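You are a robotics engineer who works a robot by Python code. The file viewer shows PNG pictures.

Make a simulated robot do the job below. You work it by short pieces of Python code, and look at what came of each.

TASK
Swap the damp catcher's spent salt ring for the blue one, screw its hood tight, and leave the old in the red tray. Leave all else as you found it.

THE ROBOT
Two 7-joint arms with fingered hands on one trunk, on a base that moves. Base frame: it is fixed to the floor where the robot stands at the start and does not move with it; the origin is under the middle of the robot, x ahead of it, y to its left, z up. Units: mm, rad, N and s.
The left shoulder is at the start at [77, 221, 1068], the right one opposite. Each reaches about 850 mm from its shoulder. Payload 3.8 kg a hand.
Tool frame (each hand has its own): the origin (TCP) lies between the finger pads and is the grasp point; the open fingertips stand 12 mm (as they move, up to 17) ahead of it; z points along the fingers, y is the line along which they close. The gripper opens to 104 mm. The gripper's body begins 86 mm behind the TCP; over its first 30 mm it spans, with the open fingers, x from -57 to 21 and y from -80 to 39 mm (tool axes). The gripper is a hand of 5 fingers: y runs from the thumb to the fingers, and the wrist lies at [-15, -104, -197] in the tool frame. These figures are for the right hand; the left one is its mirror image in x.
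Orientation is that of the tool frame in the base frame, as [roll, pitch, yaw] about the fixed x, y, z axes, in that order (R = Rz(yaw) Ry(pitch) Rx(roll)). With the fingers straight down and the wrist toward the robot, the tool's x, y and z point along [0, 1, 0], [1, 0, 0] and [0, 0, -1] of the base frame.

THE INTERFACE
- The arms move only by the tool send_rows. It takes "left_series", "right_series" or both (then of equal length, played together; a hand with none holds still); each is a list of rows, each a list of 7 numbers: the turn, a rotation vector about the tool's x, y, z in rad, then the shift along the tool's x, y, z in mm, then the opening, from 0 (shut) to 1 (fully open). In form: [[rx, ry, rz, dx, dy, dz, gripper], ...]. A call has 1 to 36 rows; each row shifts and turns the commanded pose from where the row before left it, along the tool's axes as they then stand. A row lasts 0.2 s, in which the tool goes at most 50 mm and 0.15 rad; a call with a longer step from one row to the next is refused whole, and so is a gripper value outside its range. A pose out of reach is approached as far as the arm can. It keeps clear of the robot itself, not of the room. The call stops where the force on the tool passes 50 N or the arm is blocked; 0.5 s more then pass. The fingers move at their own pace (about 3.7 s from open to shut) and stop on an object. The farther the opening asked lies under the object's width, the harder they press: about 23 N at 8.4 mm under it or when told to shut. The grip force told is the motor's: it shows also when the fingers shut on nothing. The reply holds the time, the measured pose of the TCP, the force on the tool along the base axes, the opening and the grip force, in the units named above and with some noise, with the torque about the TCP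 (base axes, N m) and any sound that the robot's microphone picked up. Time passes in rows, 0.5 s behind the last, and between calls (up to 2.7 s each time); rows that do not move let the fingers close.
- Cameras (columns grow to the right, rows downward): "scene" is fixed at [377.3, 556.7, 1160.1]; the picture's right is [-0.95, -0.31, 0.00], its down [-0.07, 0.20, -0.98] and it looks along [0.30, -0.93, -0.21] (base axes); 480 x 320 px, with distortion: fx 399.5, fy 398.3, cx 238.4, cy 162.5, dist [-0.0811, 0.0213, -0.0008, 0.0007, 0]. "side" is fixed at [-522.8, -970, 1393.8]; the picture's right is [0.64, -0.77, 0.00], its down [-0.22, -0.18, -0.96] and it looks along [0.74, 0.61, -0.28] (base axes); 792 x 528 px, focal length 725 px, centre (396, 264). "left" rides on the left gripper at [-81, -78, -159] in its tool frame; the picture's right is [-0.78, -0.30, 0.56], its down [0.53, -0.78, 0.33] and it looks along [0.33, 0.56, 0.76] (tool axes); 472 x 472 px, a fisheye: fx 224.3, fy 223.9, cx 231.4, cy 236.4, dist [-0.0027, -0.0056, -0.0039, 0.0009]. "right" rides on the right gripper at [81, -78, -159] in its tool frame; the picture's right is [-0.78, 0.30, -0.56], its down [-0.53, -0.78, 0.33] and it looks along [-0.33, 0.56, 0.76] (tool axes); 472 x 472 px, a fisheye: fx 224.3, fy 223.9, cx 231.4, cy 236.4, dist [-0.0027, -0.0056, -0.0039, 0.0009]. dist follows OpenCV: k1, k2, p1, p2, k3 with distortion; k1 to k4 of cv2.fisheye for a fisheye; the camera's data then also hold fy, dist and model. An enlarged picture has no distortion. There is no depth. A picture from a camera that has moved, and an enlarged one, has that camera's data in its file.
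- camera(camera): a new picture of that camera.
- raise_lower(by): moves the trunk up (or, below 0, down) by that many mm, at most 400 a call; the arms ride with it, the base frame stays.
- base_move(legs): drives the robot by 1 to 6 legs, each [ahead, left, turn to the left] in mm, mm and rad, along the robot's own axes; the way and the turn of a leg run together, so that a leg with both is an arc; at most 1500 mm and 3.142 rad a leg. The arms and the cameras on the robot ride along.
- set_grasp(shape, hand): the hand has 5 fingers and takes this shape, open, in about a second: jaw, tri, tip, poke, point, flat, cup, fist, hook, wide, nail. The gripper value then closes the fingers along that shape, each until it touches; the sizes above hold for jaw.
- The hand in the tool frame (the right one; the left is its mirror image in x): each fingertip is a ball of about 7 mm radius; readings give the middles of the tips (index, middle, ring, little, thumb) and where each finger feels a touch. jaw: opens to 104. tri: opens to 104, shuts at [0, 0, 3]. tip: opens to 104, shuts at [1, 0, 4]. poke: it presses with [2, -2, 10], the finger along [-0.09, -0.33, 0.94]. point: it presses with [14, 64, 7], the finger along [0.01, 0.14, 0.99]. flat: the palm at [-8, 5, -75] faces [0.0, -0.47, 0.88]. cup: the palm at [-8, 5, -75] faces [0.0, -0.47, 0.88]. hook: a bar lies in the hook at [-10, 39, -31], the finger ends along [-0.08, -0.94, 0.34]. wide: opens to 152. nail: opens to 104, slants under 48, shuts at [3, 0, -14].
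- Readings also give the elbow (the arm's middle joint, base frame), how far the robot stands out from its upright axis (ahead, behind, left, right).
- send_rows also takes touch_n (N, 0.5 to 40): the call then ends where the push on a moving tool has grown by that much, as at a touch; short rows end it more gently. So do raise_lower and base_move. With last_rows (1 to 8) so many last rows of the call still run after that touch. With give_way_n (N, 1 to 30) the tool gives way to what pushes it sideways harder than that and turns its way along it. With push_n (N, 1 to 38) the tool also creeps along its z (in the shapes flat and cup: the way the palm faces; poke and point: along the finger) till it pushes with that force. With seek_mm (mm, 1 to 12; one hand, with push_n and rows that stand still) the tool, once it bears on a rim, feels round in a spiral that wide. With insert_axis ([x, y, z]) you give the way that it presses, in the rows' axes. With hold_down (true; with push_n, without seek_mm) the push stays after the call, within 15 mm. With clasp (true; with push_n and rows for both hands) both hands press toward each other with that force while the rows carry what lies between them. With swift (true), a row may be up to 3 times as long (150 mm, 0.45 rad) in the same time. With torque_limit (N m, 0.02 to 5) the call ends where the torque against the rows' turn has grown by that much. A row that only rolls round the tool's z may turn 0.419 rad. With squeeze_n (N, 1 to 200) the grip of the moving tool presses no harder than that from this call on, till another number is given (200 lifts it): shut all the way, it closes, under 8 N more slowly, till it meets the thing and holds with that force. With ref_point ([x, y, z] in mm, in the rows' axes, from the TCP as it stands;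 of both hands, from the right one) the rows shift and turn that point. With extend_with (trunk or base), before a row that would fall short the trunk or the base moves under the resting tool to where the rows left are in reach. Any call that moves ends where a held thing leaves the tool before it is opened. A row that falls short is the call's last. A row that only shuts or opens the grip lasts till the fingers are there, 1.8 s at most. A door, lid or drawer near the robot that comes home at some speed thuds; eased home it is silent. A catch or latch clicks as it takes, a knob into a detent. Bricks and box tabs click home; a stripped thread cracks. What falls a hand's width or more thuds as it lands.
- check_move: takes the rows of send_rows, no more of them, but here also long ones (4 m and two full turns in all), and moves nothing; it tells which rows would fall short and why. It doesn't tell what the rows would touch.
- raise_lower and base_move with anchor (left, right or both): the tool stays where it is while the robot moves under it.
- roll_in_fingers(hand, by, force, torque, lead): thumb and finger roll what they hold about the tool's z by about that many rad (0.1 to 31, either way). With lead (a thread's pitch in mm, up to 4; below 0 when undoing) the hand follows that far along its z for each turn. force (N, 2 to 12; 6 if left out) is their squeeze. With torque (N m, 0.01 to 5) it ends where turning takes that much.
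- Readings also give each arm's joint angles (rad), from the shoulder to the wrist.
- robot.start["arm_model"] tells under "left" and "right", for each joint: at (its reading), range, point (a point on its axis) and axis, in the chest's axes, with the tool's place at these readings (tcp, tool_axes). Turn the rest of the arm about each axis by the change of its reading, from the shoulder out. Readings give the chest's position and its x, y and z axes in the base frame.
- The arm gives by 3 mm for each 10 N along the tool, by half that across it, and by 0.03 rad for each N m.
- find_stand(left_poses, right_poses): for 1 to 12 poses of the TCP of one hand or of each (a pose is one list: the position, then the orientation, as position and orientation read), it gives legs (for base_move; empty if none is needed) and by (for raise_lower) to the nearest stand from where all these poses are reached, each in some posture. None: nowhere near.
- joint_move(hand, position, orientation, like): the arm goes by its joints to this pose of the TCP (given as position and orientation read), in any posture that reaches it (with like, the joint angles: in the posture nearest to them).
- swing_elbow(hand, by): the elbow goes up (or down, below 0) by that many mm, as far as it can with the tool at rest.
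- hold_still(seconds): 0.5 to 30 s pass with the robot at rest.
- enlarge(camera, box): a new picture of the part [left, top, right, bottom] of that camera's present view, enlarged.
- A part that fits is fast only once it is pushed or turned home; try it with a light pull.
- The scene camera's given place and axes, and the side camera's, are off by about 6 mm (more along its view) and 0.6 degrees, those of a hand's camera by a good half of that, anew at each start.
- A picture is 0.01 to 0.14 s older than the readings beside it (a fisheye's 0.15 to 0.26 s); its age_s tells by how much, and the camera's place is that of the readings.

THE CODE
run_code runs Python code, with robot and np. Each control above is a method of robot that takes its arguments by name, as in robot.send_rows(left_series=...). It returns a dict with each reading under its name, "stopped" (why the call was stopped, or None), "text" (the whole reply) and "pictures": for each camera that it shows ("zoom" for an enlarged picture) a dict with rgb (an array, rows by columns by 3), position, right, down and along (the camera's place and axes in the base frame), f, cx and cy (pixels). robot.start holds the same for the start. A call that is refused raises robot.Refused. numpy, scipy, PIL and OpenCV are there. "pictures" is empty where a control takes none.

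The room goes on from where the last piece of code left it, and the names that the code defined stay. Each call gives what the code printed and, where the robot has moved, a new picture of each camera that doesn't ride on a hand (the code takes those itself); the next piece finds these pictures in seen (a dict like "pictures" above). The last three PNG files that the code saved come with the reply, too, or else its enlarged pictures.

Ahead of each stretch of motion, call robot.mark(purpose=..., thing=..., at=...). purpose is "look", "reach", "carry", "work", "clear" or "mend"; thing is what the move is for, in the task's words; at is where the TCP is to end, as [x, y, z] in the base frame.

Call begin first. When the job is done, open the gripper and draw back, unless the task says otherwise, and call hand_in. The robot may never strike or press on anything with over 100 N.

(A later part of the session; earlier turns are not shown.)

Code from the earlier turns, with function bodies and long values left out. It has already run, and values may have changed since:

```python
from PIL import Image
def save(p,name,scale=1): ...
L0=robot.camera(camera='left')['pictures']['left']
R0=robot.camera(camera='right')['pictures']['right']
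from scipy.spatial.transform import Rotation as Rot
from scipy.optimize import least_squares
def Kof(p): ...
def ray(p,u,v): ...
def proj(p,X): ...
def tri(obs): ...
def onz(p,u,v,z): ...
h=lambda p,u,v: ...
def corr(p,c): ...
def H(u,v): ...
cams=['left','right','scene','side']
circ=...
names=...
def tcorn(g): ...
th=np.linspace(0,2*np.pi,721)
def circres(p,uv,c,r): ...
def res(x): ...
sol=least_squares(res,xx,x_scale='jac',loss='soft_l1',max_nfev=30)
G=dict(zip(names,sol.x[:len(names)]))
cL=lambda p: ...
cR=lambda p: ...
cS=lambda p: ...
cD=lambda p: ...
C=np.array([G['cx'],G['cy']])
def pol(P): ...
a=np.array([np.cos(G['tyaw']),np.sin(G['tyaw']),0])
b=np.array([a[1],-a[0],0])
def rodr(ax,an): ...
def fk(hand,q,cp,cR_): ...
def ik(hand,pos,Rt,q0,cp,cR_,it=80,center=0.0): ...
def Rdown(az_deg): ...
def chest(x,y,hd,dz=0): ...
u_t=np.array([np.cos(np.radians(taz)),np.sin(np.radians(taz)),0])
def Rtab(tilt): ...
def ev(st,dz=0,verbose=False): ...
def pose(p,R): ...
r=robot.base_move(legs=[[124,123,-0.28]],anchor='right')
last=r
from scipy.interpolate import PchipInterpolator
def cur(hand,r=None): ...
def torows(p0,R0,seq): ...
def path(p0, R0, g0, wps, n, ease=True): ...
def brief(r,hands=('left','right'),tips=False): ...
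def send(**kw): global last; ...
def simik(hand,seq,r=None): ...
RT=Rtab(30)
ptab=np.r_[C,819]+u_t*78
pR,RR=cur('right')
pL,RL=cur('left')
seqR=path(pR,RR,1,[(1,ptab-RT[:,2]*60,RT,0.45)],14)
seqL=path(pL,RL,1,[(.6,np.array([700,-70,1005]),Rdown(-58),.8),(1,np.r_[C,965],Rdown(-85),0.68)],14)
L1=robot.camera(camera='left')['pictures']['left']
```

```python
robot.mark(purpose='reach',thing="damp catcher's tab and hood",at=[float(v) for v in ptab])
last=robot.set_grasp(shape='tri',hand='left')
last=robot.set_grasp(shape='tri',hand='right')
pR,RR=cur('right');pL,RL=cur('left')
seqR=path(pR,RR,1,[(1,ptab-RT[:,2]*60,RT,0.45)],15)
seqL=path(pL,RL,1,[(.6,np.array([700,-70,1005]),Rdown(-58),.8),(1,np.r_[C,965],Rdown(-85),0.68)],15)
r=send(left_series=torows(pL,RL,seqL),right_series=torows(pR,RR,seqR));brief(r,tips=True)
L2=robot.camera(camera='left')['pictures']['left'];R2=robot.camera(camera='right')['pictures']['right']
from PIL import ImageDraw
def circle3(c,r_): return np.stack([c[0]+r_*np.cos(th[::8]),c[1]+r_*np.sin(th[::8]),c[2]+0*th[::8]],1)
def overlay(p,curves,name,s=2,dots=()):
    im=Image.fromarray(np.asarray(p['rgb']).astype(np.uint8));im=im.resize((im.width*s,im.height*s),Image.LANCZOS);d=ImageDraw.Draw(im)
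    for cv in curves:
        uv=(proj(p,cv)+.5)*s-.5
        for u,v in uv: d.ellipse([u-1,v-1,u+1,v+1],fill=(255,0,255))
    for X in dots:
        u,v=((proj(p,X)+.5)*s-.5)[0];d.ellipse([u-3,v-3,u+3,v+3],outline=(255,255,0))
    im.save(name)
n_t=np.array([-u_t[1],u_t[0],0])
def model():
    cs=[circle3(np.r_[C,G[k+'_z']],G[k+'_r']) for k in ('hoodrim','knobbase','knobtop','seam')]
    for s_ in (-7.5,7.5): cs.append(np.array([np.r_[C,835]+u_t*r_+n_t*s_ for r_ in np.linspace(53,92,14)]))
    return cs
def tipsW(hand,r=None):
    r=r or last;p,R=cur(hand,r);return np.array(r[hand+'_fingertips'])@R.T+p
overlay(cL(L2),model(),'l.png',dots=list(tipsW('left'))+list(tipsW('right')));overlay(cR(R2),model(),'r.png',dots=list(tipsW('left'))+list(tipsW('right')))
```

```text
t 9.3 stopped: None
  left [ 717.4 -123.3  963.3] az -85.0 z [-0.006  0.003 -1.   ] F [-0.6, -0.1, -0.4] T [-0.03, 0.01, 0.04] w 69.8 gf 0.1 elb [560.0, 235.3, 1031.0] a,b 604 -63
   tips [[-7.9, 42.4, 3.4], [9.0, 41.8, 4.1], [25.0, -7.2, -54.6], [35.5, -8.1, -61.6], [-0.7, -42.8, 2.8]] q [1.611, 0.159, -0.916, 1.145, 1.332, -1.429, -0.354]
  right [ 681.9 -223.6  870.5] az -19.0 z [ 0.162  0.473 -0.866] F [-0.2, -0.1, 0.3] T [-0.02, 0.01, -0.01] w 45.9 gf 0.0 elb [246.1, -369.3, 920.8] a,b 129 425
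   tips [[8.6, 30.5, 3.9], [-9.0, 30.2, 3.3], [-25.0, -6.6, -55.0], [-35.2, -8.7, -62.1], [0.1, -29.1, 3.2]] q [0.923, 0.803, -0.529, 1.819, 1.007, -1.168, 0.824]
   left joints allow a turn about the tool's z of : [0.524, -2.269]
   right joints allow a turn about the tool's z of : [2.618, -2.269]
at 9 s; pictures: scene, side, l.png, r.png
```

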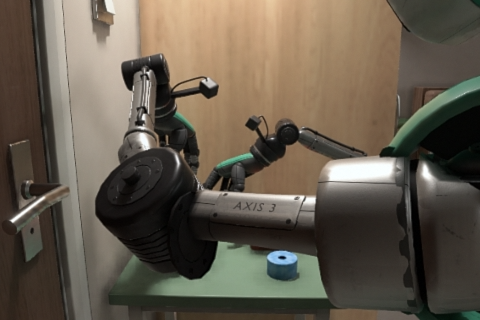

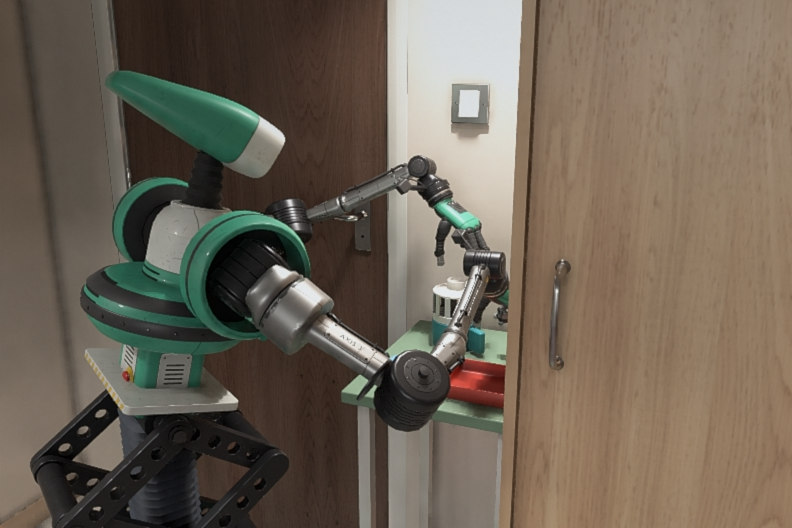

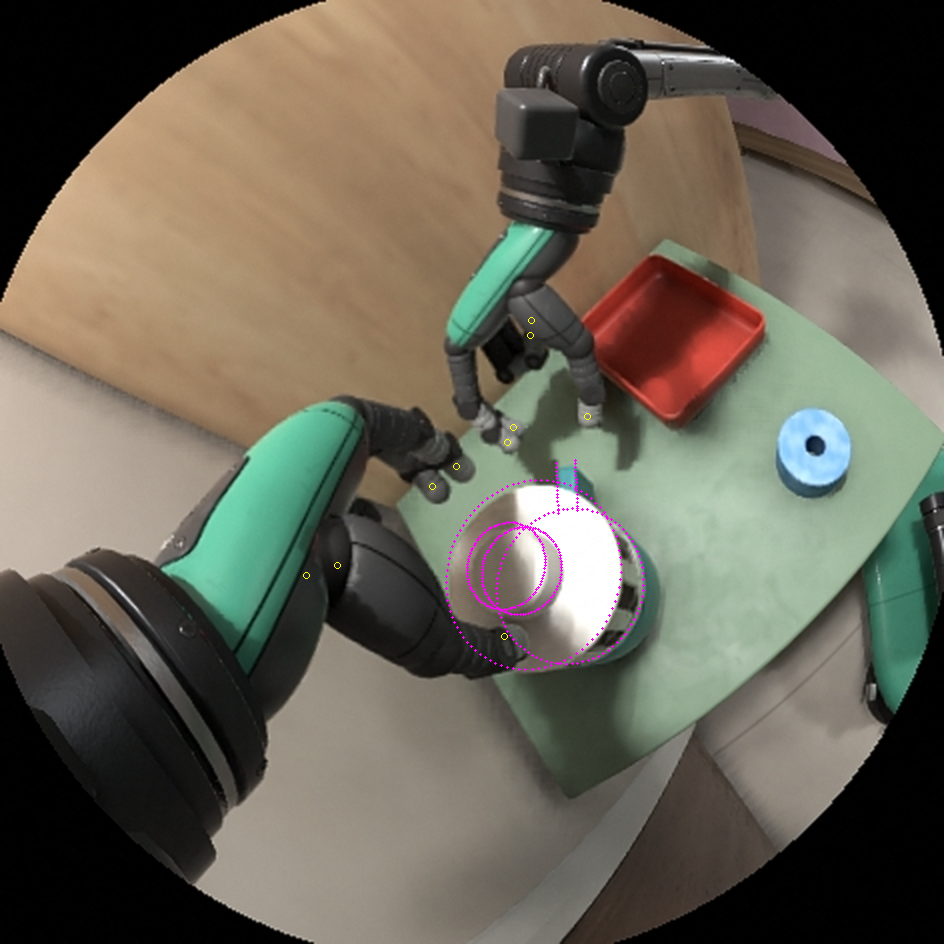

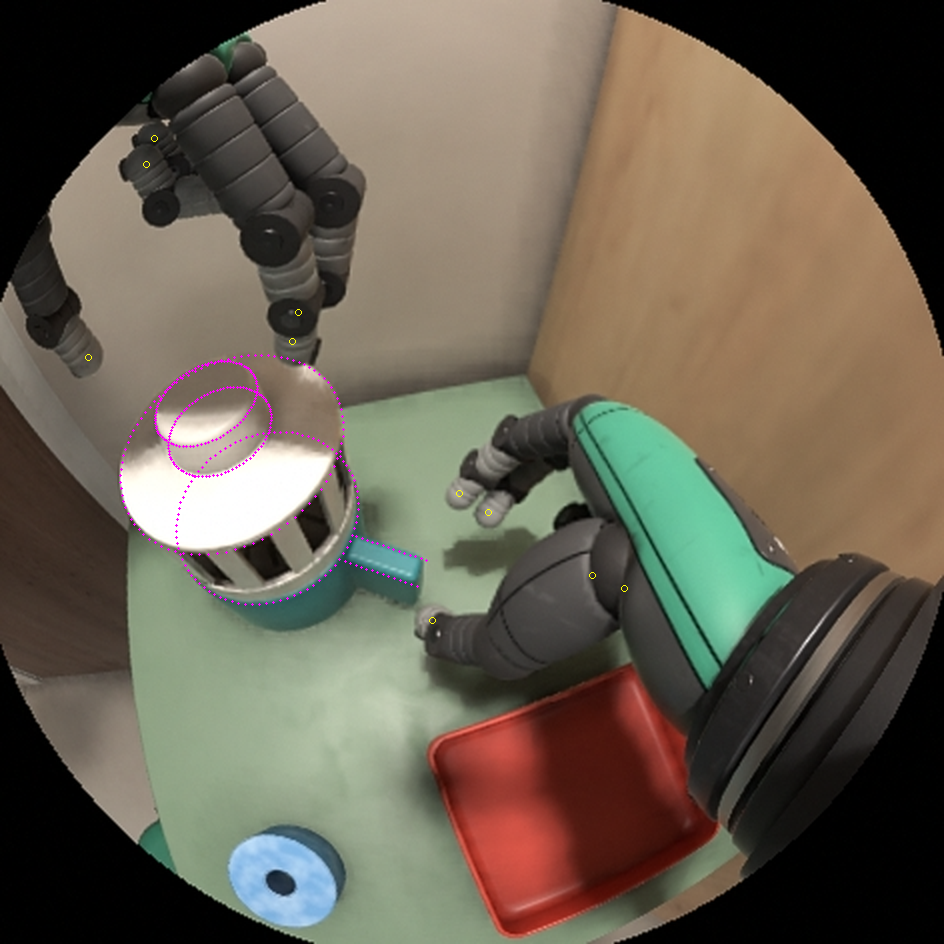

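```python
rl=robot.enlarge(camera='left',box=[200,200,340,345]);zl3=rl['pictures']['zoom']
zr3=robot.enlarge(camera='right',box=[50,165,260,325])['pictures']['zoom']
print(rl['text'])
overlay(cL(zl3),[], 'l.png',dots=list(tipsW('left'))+list(tipsW('right')));overlay(cR(zr3),[],'r.png',dots=list(tipsW('left'))+list(tipsW('right')))
pL,RL=cur('left');print(RL.T@(zl3['position']-pL));pR,RR=cur('right');print(RR.T@(zr3['position']-pR))
```

```text
2.77 times; it has an f, cx and cy of its own
[ -81.25909311  -79.94705298 -158.22910133]
[  80.87753196  -77.51255018 -158.33849623]
at 9 s; pictures: l.png, r.png
```

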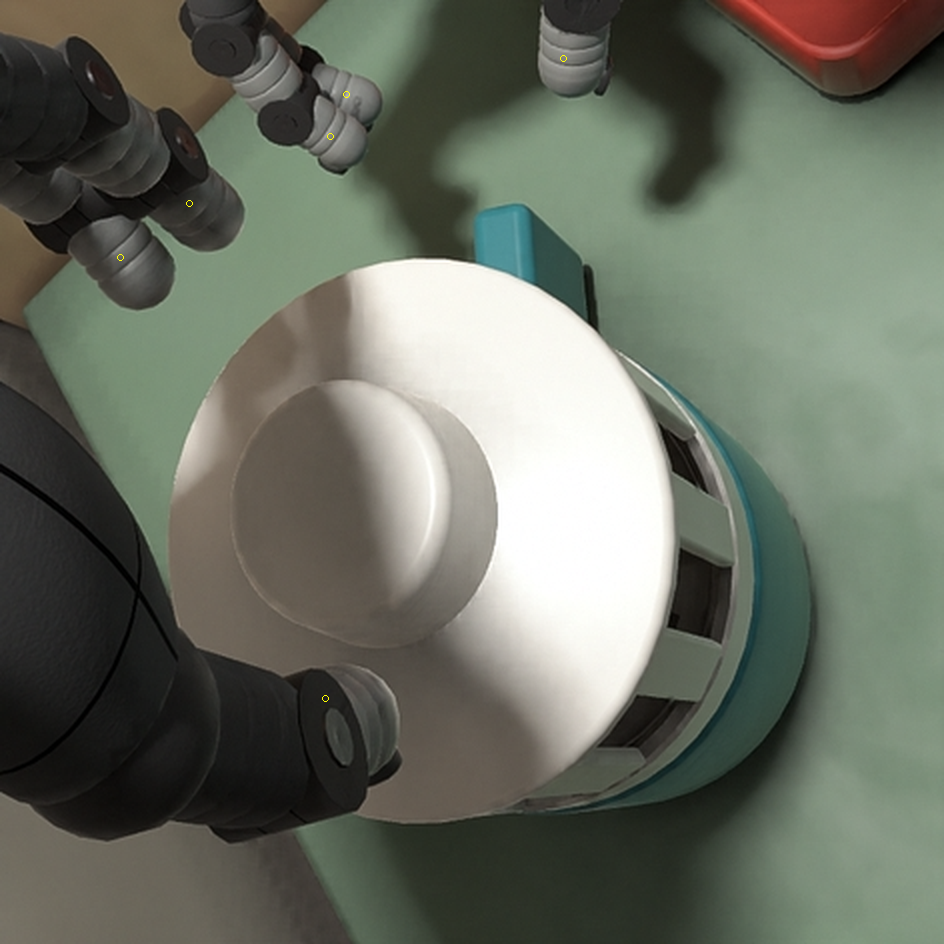

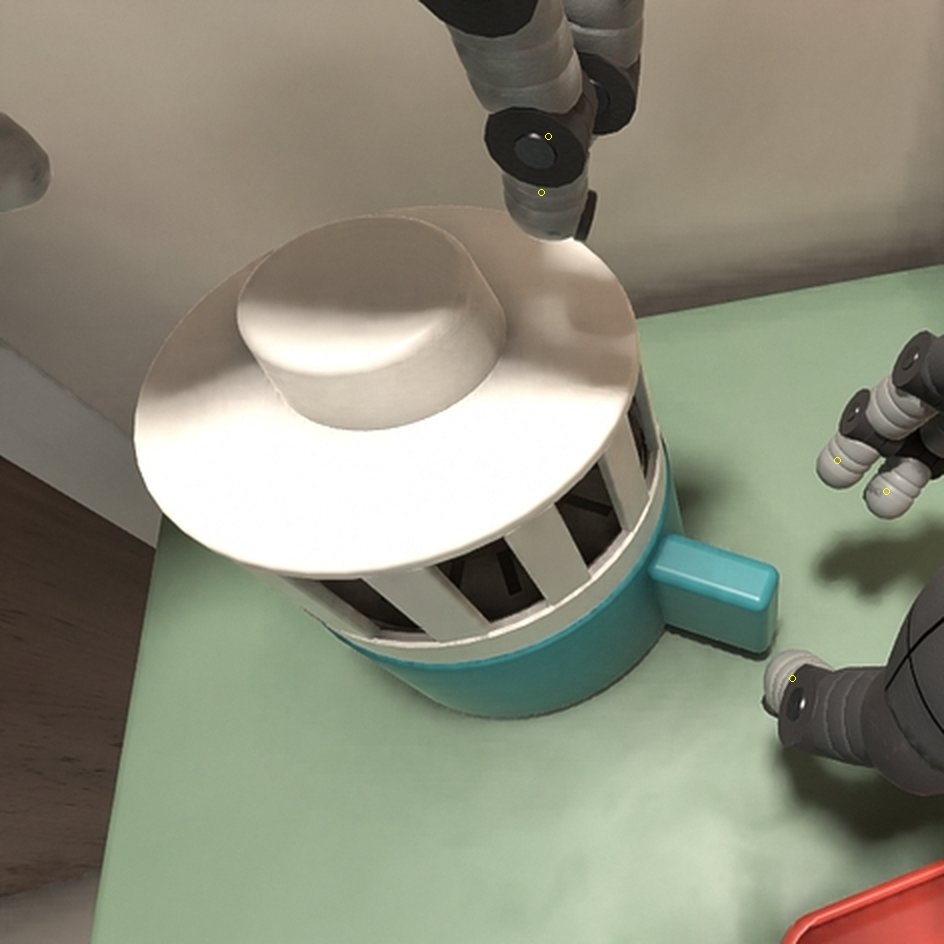

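```python
def orth(B): U,_,Vt=np.linalg.svd(B);return U@Vt
CB={'left':orth(np.array([[-0.7757,-0.2963,0.5573],[0.535,-0.777,0.3316],[0.3348,0.5553,0.7613]]).T),'right':orth(np.array([[-0.7757,0.2963,-0.5573],[-0.535,-0.777,0.3316],[-0.3348,0.5553,0.7613]]).T)}
CO={'left':np.array([-81,-78.,-159]),'right':np.array([81,-78.,-159])}
def handpose(hand,p):
    R=orth(np.stack([p['right'],p['down'],p['along']],1))@CB[hand].T
    return np.array(p['position'])-R@CO[hand],R
def fresh(hand,n=3):
    ps=[handpose(hand,robot.camera(camera=hand)['pictures'][hand]) for _ in range(n)]
    return np.mean([p for p,_ in ps],0),orth(np.mean([R for _,R in ps],0))
for h_ in ('left','right'):
    for i in range(3): p,R=fresh(h_,1);print(h_,p.round(1),R[:,2].round(4))
print('start',handpose('left',L0)[0],handpose('right',R0)[0],handpose('left',robot.start['pictures']['left'])[0])
print(handpose('left',L2)[0],handpose('left',zl3)[0])
print(robot.camera(camera='left').keys())
```

```text
left [ 717.  -121.4  962.6] [-0.0061  0.0025 -1.    ]
left [ 717.  -121.4  962.6] [-0.0061  0.0025 -1.    ]
left [ 717.  -121.4  962.6] [-0.0061  0.0025 -1.    ]
right [ 682.4 -223.5  869.8] [ 0.1618  0.4734 -0.8659]
right [ 682.4 -223.5  869.8] [ 0.1618  0.4734 -0.8659]
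right [ 682.4 -223.5  869.8] [ 0.1618  0.4734 -0.8659]
start [ 520.    74.8 1035.2] [ 444.93212336 -321.82727856 1013.28074863] [ 520.    74.8 1035.2]
[ 717.04604627 -121.40261915  962.58971811] [ 717.04604627 -121.40261915  962.58971811]
dict_keys(['stopped', 'text', 'taken', 'pictures'])
at 9 s; pictures: none, as the robot has not moved
```

```python
def fresh(hand): return handpose(hand,robot.camera(camera=hand)['pictures'][hand])
pL,RL=fresh('left');pR,RR=fresh('right')
tl=np.array(last['left_fingertips'])@RL.T+pL;tr=np.array(last['right_fingertips'])@RR.T+pR
known=[('left',zl3,H(209,216),tl[0]),('left',zl3,H(137,272),tl[1]),('left',zl3,H(571,66),tr[4]),('left',zl3,H(340,141),tr[0]),('left',zl3,H(354,100),tr[1]),
       ('right',zr3,H(840,465),tr[0]),('right',zr3,H(888,495),tr[1]),('right',zr3,H(547,200),tl[0])]
circ['hoodrim']+=[('left',zl3,[H(*a_) for a_ in [(169,540),(190,425),(250,335),(330,278),(420,258),(520,279),(610,350),(660,440),(676,540),(655,650),(590,750),(510,806),(430,823)]]),
                  ('right',zr3,[H(*a_) for a_ in [(134,440),(155,355),(210,290),(450,206),(610,270),(640,350),(615,435),(540,513),(430,564),(320,578),(220,553),(160,505)]])]
circ['knobbase']+=[('left',zl3,[H(*a_) for a_ in [(460,420),(488,465),(498,515),(485,580),(440,630),(385,648)]]),('right',zr3,[H(*a_) for a_ in [(285,403),(320,423),(370,430),(430,417),(480,382),(505,335)]])]
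circ['knobtop']+=[('left',zl3,[H(*a_) for a_ in [(231,510),(250,440),(295,396),(350,379),(245,575),(285,620)]]),('right',zr3,[H(*a_) for a_ in [(237,312),(255,268),(310,230),(380,215),(440,230)]])]
circ['seam']+=[('left',zl3,[H(*a_) for a_ in [(670,387),(720,455),(750,530),(752,620),(722,705),(665,775)]]),('right',zr3,[H(*a_) for a_ in [(360,646),(440,664),(520,651),(590,615),(645,555),(664,490)]])]
circ['bottom']+=[('left',zl3,[H(*a_) for a_ in [(803,550),(809,620),(785,700),(740,760),(680,795)]]),('right',zr3,[H(*a_) for a_ in [(460,711),(520,716),(580,698),(630,665),(660,633)]])]
res0=res
def res2(x):
    Cc={k:x[len(names)+6*i:len(names)+6*i+6] for i,k in enumerate(cams)};r=list(res0(x))
    for cn,p,uv,X in known:
        o,d=ray(corr(p,Cc[cn]),*uv);r+=list(((X-o)-d*((X-o)@d))/0.8)
    return np.array(r)
sol=least_squares(res2,sol.x,x_scale='jac',loss='soft_l1',max_nfev=25)
G=dict(zip(names,sol.x[:len(names)]));CC={k:sol.x[len(names)+6*i:len(names)+6*i+6] for i,k in enumerate(cams)}
cov=np.linalg.inv(sol.jac.T@sol.jac)
print([(n,round(float(G[n]),1),round(float(np.sqrt(cov[i,i])),1)) for i,n in enumerate(names)])
for k in cams: print(k,np.degrees(CC[k][:3]).round(2),CC[k][3:].round(1))
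print(np.sqrt(np.mean(sol.fun**2)),np.abs(sol.fun).max(),sol.fun[-24:].round(1))
C=np.array([G['cx'],G['cy']])
for n,uv in [('root near',(648,574)),('root far',(670,533)),('end far',(780,569)),('end near',(766,612))]:
    P=onz(cR(zr3),*H(*uv),G['tabz']);print('R',n,P,pol(P))
for n,uv in [('far',(475,262)),('near',(536,284)),('end far',(475,212)),('end near',(529,205))]:
    P=onz(cL(zl3),*H(*uv),G['tabz']);print('L',n,P,pol(P))
overlay(cL(zl3),model(), 'l.png',dots=list(tl)+list(tr));overlay(cR(zr3),model(),'r.png',dots=list(tl)+list(tr))
```

```text
[('zt', 779.2, 1.1), ('cx', 720.4, 0.5), ('cy', -119.6, 0.4), ('rx', 518.4, 0.5), ('ry', -134.1, 0.5), ('hoodrim_z', 903.4, 0.9), ('hoodrim_r', 53.6, 0.2), ('knobbase_z', 910.5, 0.9), ('knobbase_r', 24.1, 0.3), ('knobtop_z', 927.8, 0.8), ('knobtop_r', 22.1, 0.2), ('seam_z', 841.6, 1.0), ('seam_r', 53.2, 0.3), ('bottom_r', 52.8, 0.3), ('ring_z', 812.1, 1.1), ('ring_r', 28.8, 0.2), ('FLx', 792.5, 1.0), ('FLy', 37.1, 0.8), ('tyaw', 0.3, 0.0), ('tl', 422.1, 1.1), ('tw', 345.9, 1.1), ('tabx', 686.7, 1.0), ('taby', -204.4, 0.9), ('tabz', 833.2, 1.3)]
left [-0.14 -0.05  0.45] [-1.9 -0.4 -3. ]
right [ 0.16 -0.16  0.43] [-0.3 -1.2  2. ]
scene [-0.26 -0.59 -0.21] [ 0.1  3.  -3.3]
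side [ 0.3  -0.    0.08] [ 0.9 -1.   1.3]
0.6709962264327155 2.4459230818909816 [ 0.3  0.3 -0.1 -0.3  0.2 -0.3 -0.9 -0.3  0.1 -0.1  0.  -0.  -0.7  0.
 -0.2  0.5  0.3  0.3  0.   0.1  0.  -0.7  2.4  0.2]
R root near [ 696.7 -169.   833.2] (54.8, -115.6)
R root far [ 710.4 -174.2  833.2] (55.5, -100.4)
R end far [ 698.5 -208.8  833.2] (91.8, -103.8)
R end near [ 684.8 -204.8  833.2] (92.3, -112.7)
L far [ 703.4 -195.2  833.2] (77.5, -102.7)
L near [ 691.1 -181.8  833.2] (68.7, -115.2)
L end far [ 698.2 -208.3  833.2] (91.4, -104.1)
L end near [ 684.5 -202.6  833.2] (90.4, -113.4)
at 9 s; pictures: l.png, r.png
```

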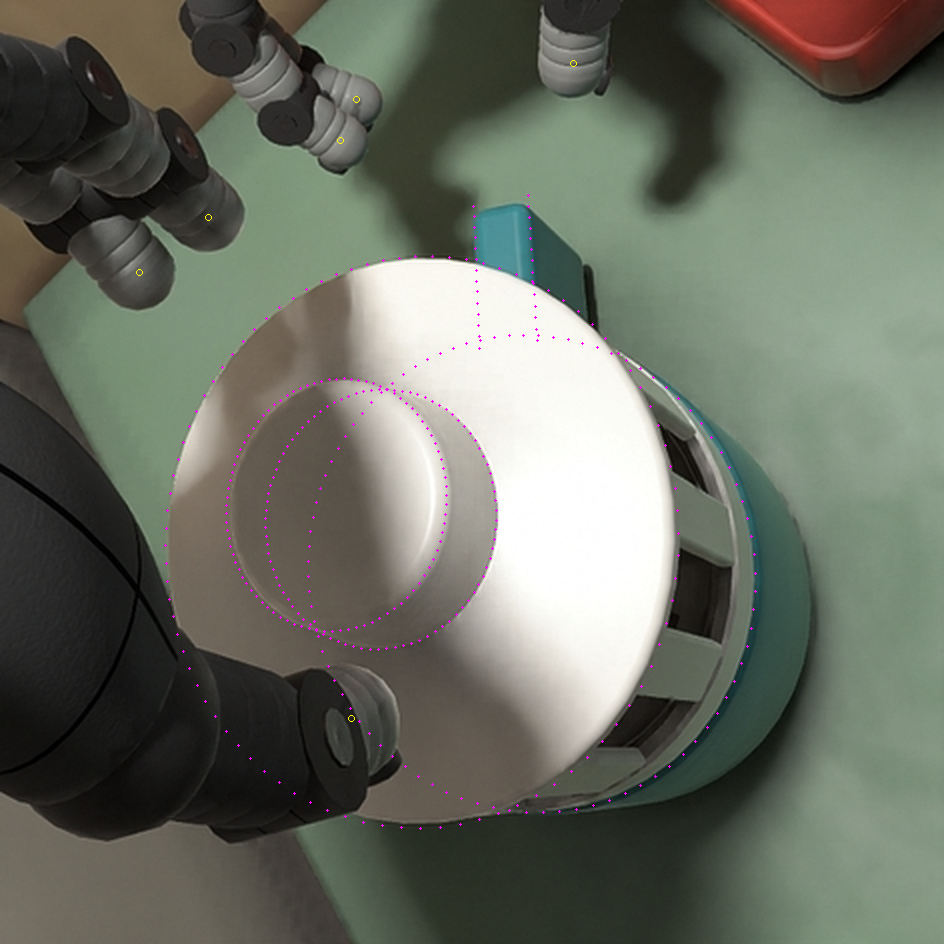

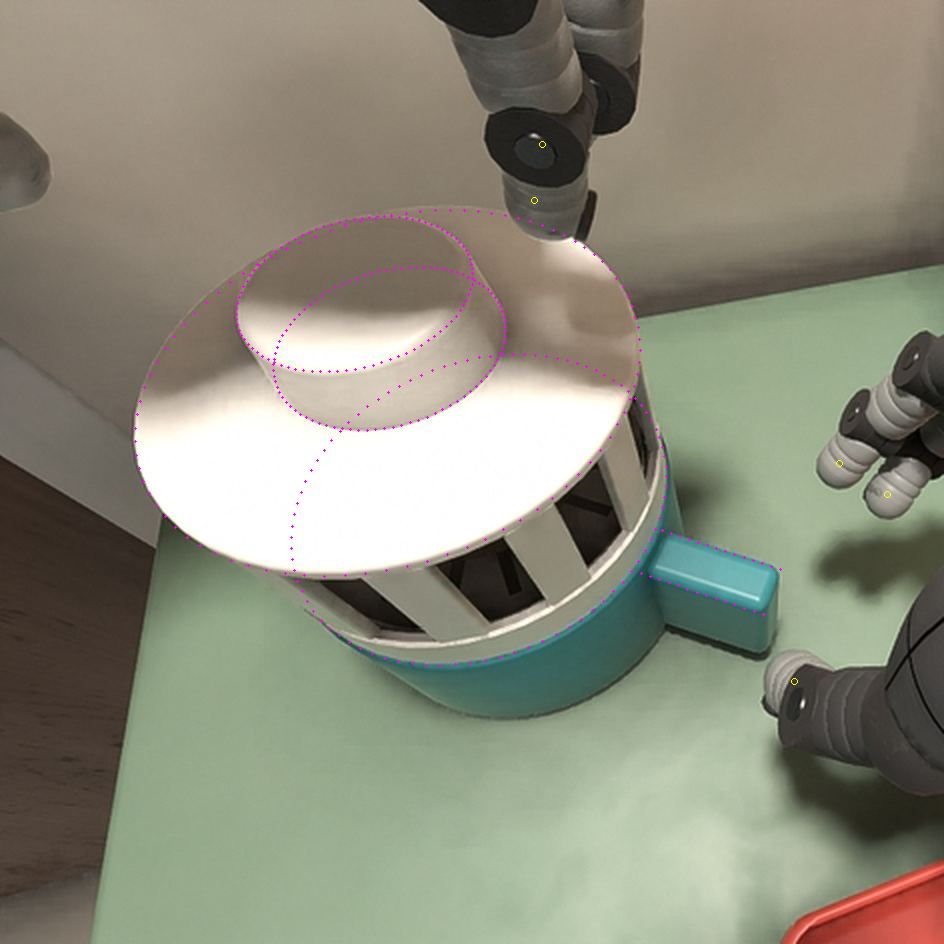

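```python
taz=-108.7;u_t=np.array([np.cos(np.radians(taz)),np.sin(np.radians(taz)),0]);n_t=np.array([-u_t[1],u_t[0],0])
C0=C.copy();G0=dict(G)
RT=Rtab(30);ptab=np.r_[C,817]+u_t*76
KO=np.array([0.1,0.5,0]);ZK=922.5
def knob(az,z): R=Rdown(az);return np.r_[C,z]-R@KO,R
robot.mark(purpose='reach',thing="damp catcher's tab and hood",at=[float(C[0]),float(C[1]),ZK])
seqR=path(pR,RR,.45,[(1,ptab,RT,0.3)],7);seqR+=[(ptab,RT,0.0)]
pk,Rk=knob(-85,ZK)
seqL=path(pL,RL,.68,[(.5,pk+[0,0,20],Rk,.62),(1,pk,Rk,0.56)],7);seqL+=[(pk,Rk,0.0)]
r=send(left_series=torows(pL,RL,seqL),right_series=torows(pR,RR,seqR));brief(r,tips=True)
print(fresh('left')[0]-pk,fresh('right')[0]-ptab)
zr4=robot.enlarge(camera='right',box=[30,120,270,340])['pictures']['zoom']
overlay(cR(zr4),model(),'r.png')
```

```text
t 12.8 stopped: None
  left [ 721.4 -120.4  923.9] az -84.9 z [ 0.005 -0.003 -1.   ] F [-0.4, 1.2, 1.2] T [0.02, 0.01, 0.02] w 34.5 gf 22.8 elb [557.5, 245.6, 1008.0] a,b 605 -74
   tips [[-8.6, 24.4, 4.0], [9.9, 23.9, 3.6], [25.4, -6.6, -61.3], [36.3, -7.2, -67.2], [0.1, -27.5, 4.1]] q [1.531, 0.187, -0.932, 1.185, 1.299, -1.368, -0.377]
  right [ 698.  -191.5  816.4] az -19.0 z [ 0.162  0.472 -0.866] F [-0.2, 0.1, 0.3] T [0.0, -0.02, -0.03] w 9.9 gf 23.4 elb [258.9, -344.2, 896.4] a,b 148 404
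   tips [[8.6, 10.9, 3.9], [-6.4, 11.1, 2.7], [-24.2, -7.1, -59.7], [-36.3, -7.3, -66.2], [1.2, -14.7, 2.6]] q [0.871, 0.716, -0.602, 1.775, 0.876, -1.08, 0.853]
   left_touch : [[-6.9, 20.8, 5.3], [7.5, 19.3, 5.5], None, None, [0.4, -23.1, 3.6]]
   right_touch : [[9.2, 6.8, 4.2], [-7.3, 8.0, 2.4], None, None, [0.2, -9.5, 3.4]]
   left joints allow a turn about the tool's z of : [0.698, -2.443]
   right joints allow a turn about the tool's z of : [2.618, -2.094]
[ 1.01835784 -0.77432421  1.63392091] [ 1.44080157 -0.64365013 -0.37464   ]
at 13 s; pictures: scene, side, r.png
```

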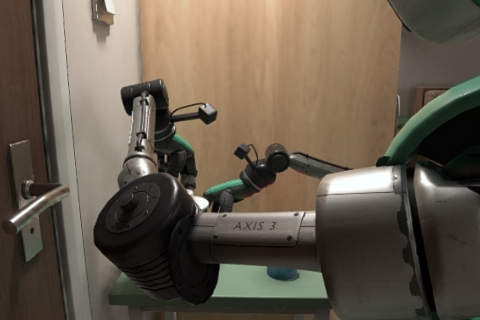

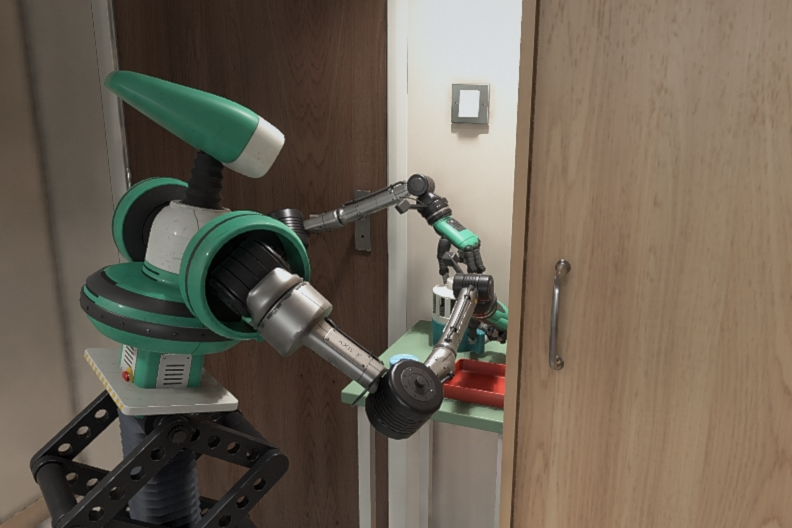

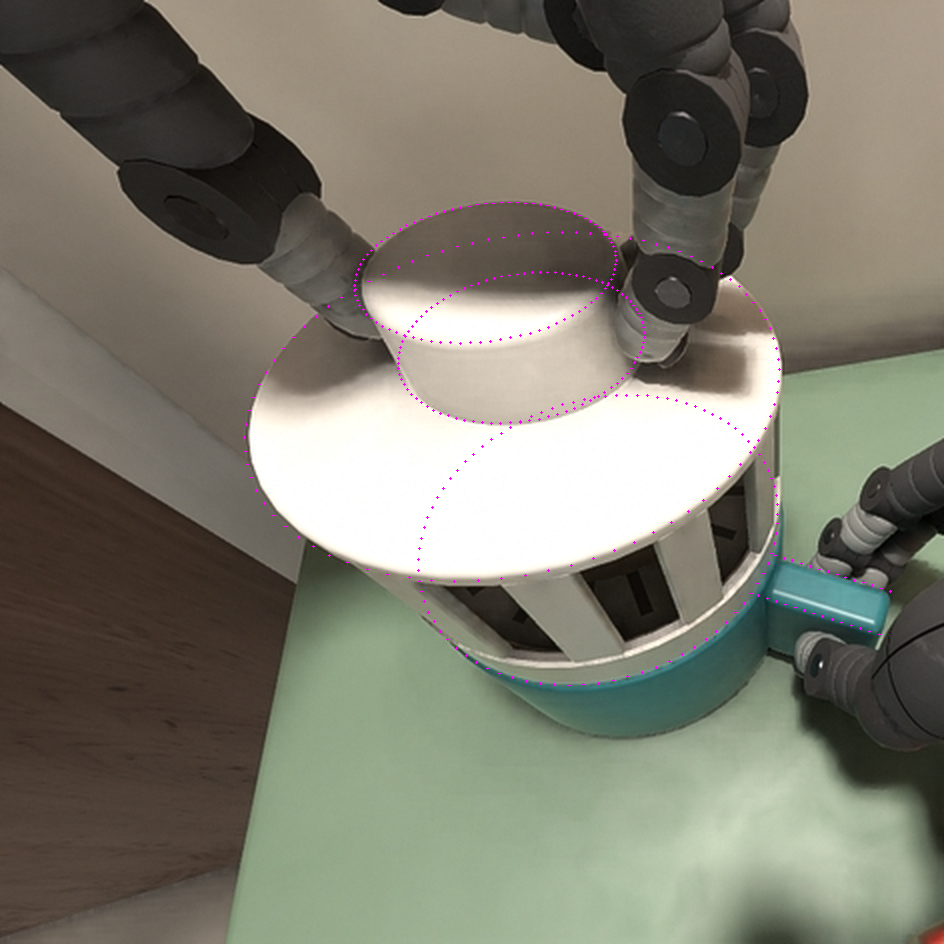

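```python
CMD={'left':fresh('left'),'right':fresh('right')};GR={'left':0,'right':0}
def go(left=None,right=None,**kw):
    ar={}
    if left and right:
        n=max(len(left),len(right));left=left+[left[-1]]*(n-len(left));right=right+[right[-1]]*(n-len(right))
    for h_,s in (('left',left),('right',right)):
        if s:
            rows=torows(*CMD[h_],s)
            ar[h_+'_series']=[[0.0 if abs(v)<1e-9 else v for v in row] for row in rows]
    r=send(**ar,**kw)
    for h_,s in (('left',left),('right',right)):
        if s:
            GR[h_]=s[-1][2]
            CMD[h_]=(s[-1][0],s[-1][1]) if not (r['stopped'] or 'push_n' in kw or 'give_way_n' in kw) else fresh(h_)
    return r
C=np.array([720.8,-119.6]);KO=np.array([0,-0.6,0])
def turn(az0,az1,z0,z1,n,g0,g1=None):
    out=[]
    for i in range(1,n+1):
        t=i/n;s=0.5*t+0.5*(3*t*t-2*t**3)
        out.append((*knob(az0+(az1-az0)*s,z0+(z1-z0)*s),g0 if g1 is None else g0+(g1-g0)*t))
    return out
robot.mark(purpose='work',thing='hood',at=[float(C[0]),float(C[1]),924.5])
r=go(left=turn(-85,35,923.8,924.6,18,0),torque_limit=1.8);brief(r,tips=True)
print(fresh('left')[0]-CMD['left'][0],fresh('right')[0]-CMD['right'][0])
zr5=robot.enlarge(camera='right',box=[30,120,270,340])['pictures']['zoom']
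overlay(cR(zr5),model(),'r.png')
```

```text
t 16.9 stopped: None
  left [ 722.3 -116.9  924.4] az 35.3 z [ 0.004  0.002 -1.   ] F [-2.5, 3.5, 3.7] T [0.01, 0.06, -0.04] w 33.2 gf 23.5 elb [527.9, 144.8, 1076.6] a,b 547 14
   tips [[-8.6, 24.4, 4.0], [9.1, 24.1, 4.2], [24.8, -4.0, -66.9], [37.4, -4.5, -69.7], [-2.0, -27.4, 3.2]] q [1.817, -0.154, -1.388, 0.929, 0.827, -1.93, 1.805]
  right [ 698.2 -191.4  816.5] az -19.1 z [ 0.164  0.47  -0.867] F [0.7, -1.4, 0.1] T [-0.05, -0.02, -0.06] w 8.8 gf 22.7 elb [258.9, -344.2, 896.4] a,b 148 404
   tips [[8.6, 10.9, 3.9], [-7.4, 10.0, 3.6], [-24.3, -4.7, -64.6], [-37.3, -5.5, -70.7], [1.2, -14.7, 2.6]] q [0.873, 0.716, -0.602, 1.775, 0.874, -1.08, 0.855]
   left_touch : [[-6.6, 20.7, 5.1], [6.8, 20.3, 6.7], None, None, [-2.5, -22.4, 4.0]]
   right_touch : [[8.5, 7.3, 3.6], [-7.3, 7.2, 3.7], None, None, [1.5, -8.9, 2.9]]
   left joints allow a turn about the tool's z of : [2.793, -0.349]
[1.24829384 1.11749854 0.30510546] [0.21538622 0.18912365 0.06971689]
at 17 s; pictures: scene, side, r.png
```

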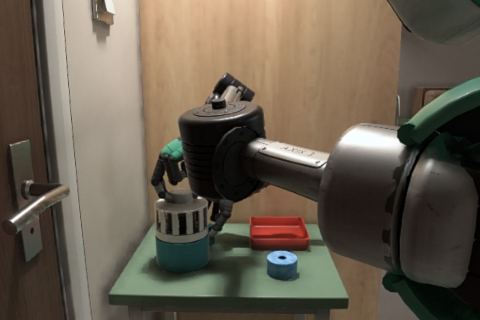

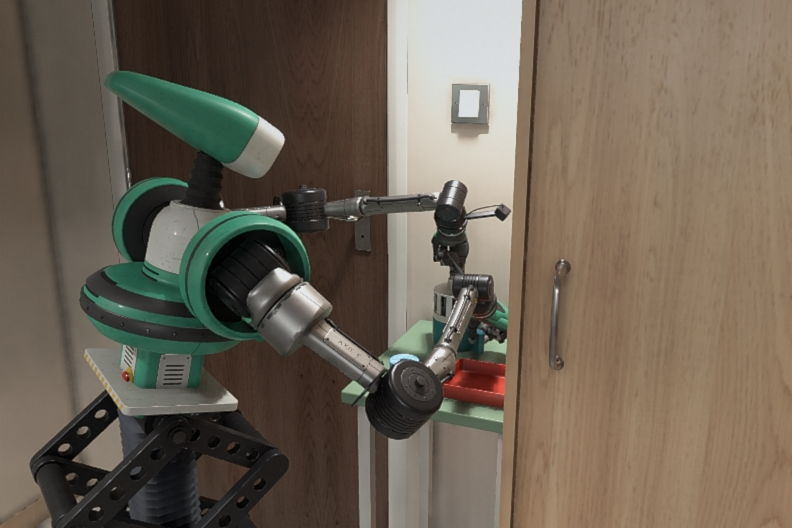

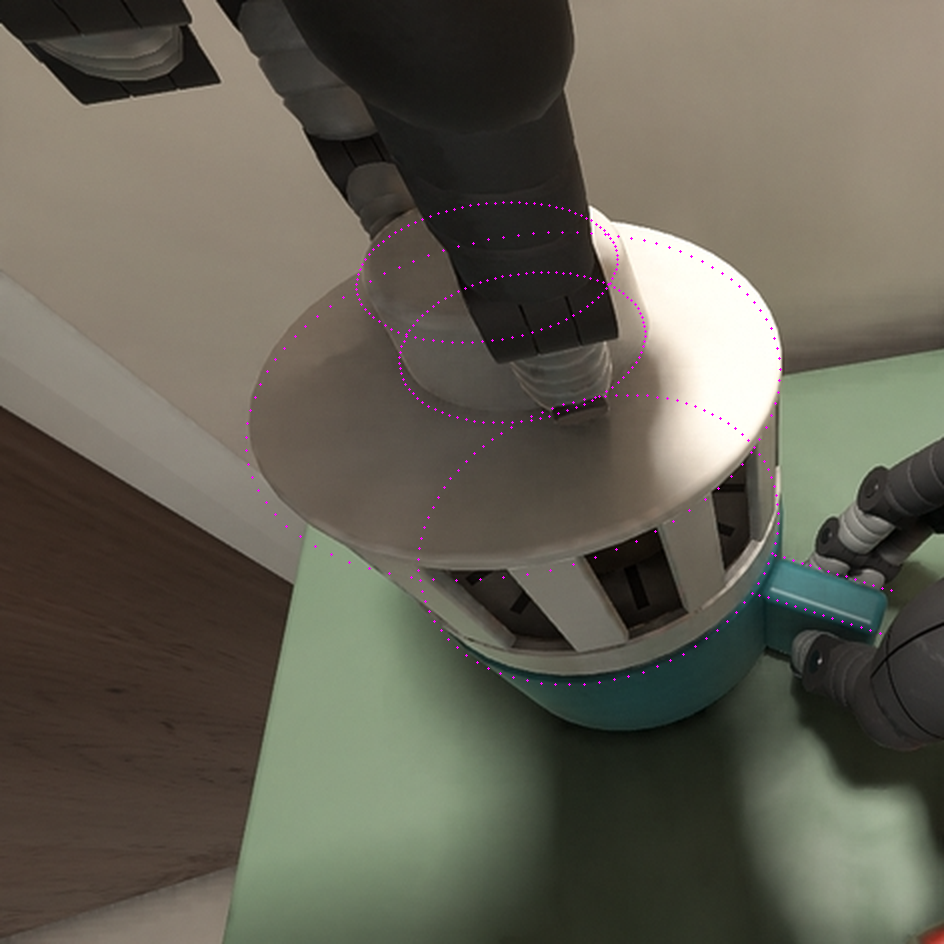

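```python
zs5=robot.enlarge(camera='scene',box=[145,185,225,245])['pictures']['zoom'];save(zs5,'s.png',2)
zs5b=robot.enlarge(camera='scene',box=[130,170,250,290])['pictures']['zoom'];save(zs5b,'s2.png',2)
zl5=robot.enlarge(camera='left',box=[170,170,350,350])['pictures']['zoom'];overlay(cL(zl5),model(),'l.png')
```

```text
at 17 s; pictures: s.png, s2.png, l.png
```

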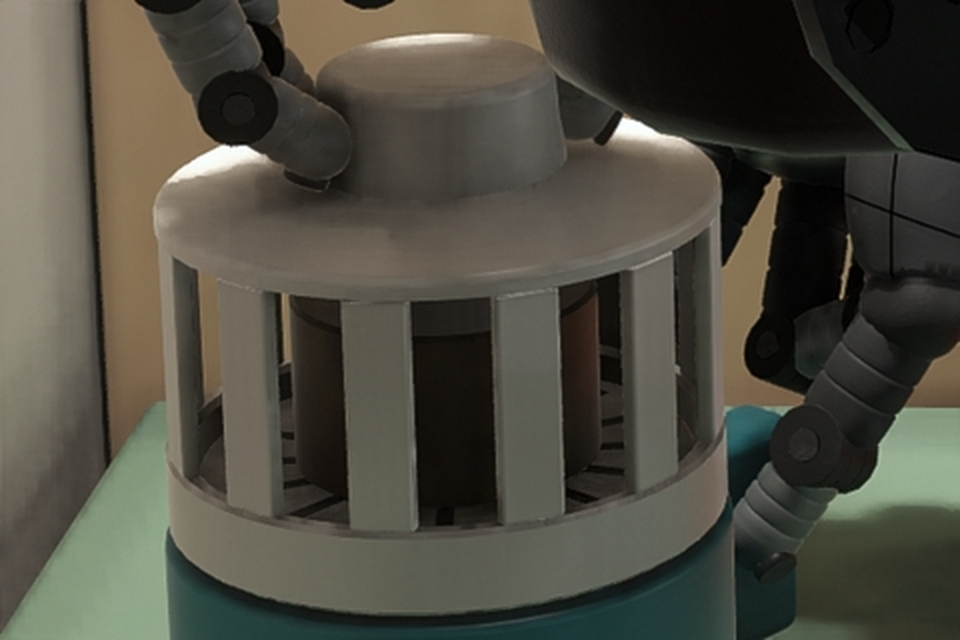

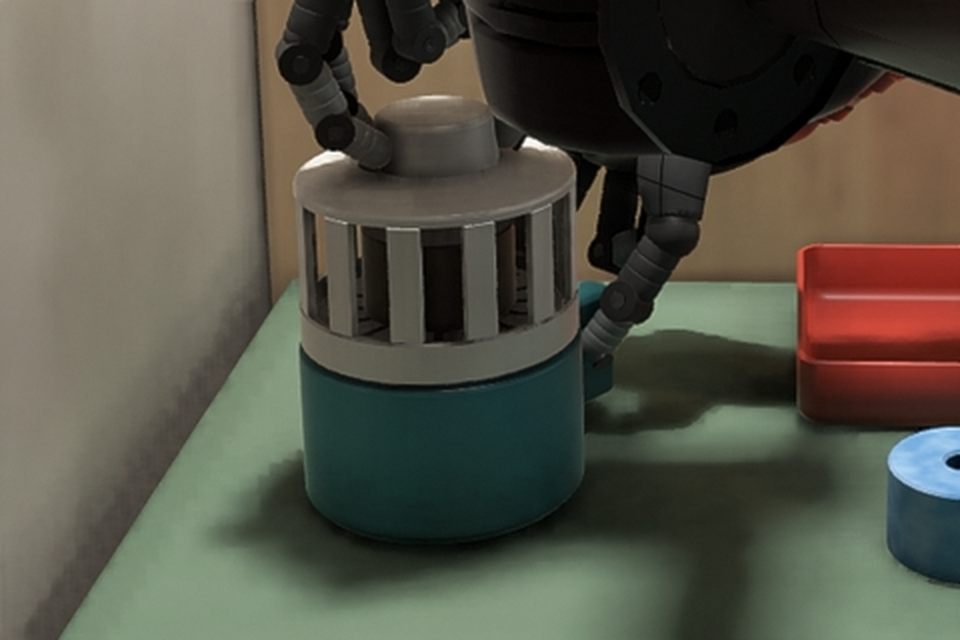

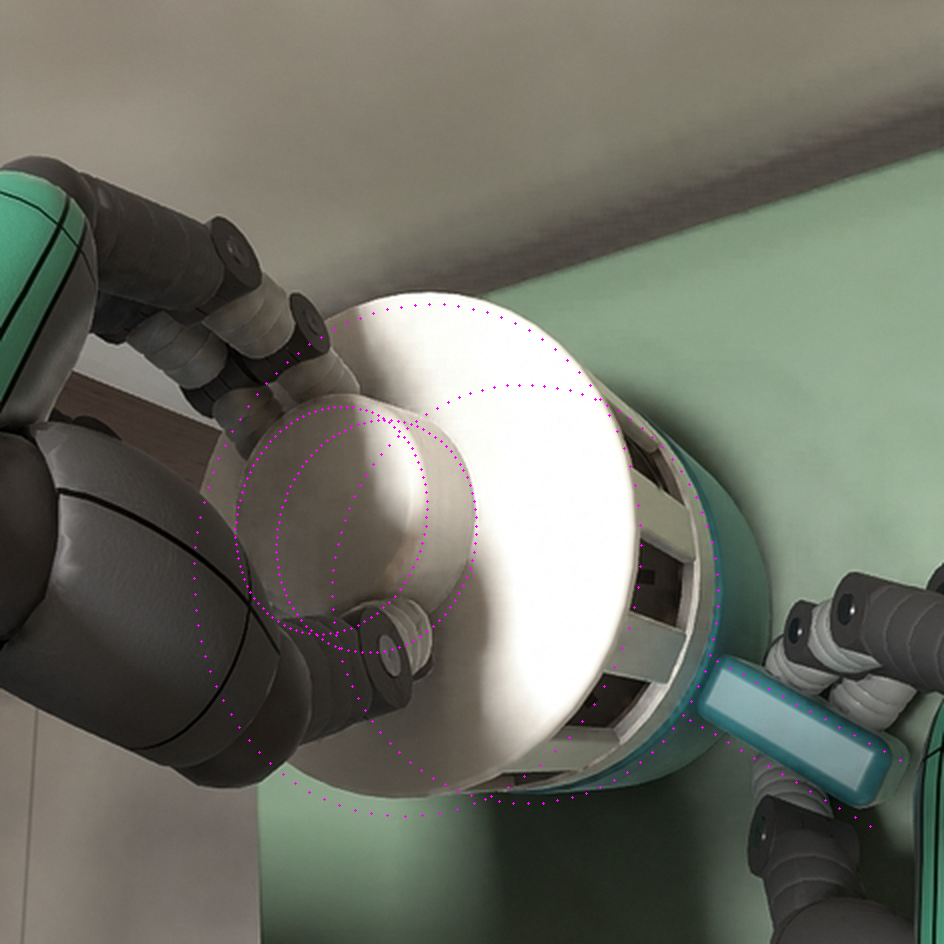

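```python
C=np.array([722.0,-120.1]);KO=np.array([0,-0.3,0])
def regrip(az0,az1,z0,z1,n=9):
    s=[(*CMD['left'],0.56)]+turn(az0,az1,z0,z1,n,0.56)
    return s+[(s[-1][0],s[-1][1],0.0)]
robot.mark(purpose='work',thing='hood',at=[float(C[0]),float(C[1]),927.7])
s=regrip(35,-85,924.6,925.3)+turn(-85,35,925.3,927.8,11,0)
r=go(left=s);brief(r,tips=True)
print(fresh('left')[0]-CMD['left'][0],fresh('right')[0]-CMD['right'][0])
zs6=robot.enlarge(camera='scene',box=[145,189,225,249])['pictures']['zoom'];save(zs6,'s.png',2)
zr6=robot.enlarge(camera='right',box=[30,120,270,340])['pictures']['zoom'];overlay(cR(zr6),model(),'r.png')
```

```text
t 25.3 stopped: None
  left [ 723.8 -119.1  927. ] az 34.8 z [-0.006  0.003 -1.   ] F [-1.2, 0.1, -3.1] T [-0.01, 0.02, 0.0] w 32.9 gf 23.1 elb [524.8, 146.9, 1097.3] a,b 545 11
   tips [[-10.6, 24.4, 3.6], [9.2, 24.5, 4.1], [24.8, -4.0, -66.9], [36.8, -5.1, -71.2], [-0.2, -28.1, 3.4]] q [1.904, -0.155, -1.529, 0.906, 1.012, -1.866, 1.831]
  right [ 698.4 -191.4  816.3] az -19.0 z [ 0.163  0.47  -0.867] F [0.2, 0.4, -0.8] T [-0.03, -0.01, -0.05] w 8.8 gf 23.3 elb [258.9, -344.2, 896.4] a,b 148 404
   tips [[8.6, 10.9, 3.9], [-7.4, 10.0, 3.6], [-24.8, -3.7, -65.8], [-37.3, -5.5, -70.7], [1.2, -14.7, 2.6]] q [0.873, 0.716, -0.602, 1.775, 0.876, -1.08, 0.855]
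   left_touch : [[-8.3, 20.2, 5.1], [7.9, 21.3, 4.8], None, None, [-0.4, -22.3, 4.1]]
   right_touch : [[9.4, 7.1, 4.5], [-7.0, 6.4, 4.1], None, None, [1.3, -9.3, 3.5]]
   left joints allow a turn about the tool's z of : [2.793, -0.349]
[ 0.42809905  0.45550738 -2.11343311] [ 0.49925361  0.1298165  -0.10309109]
at 25 s; pictures: scene, side, s.png, r.png
```

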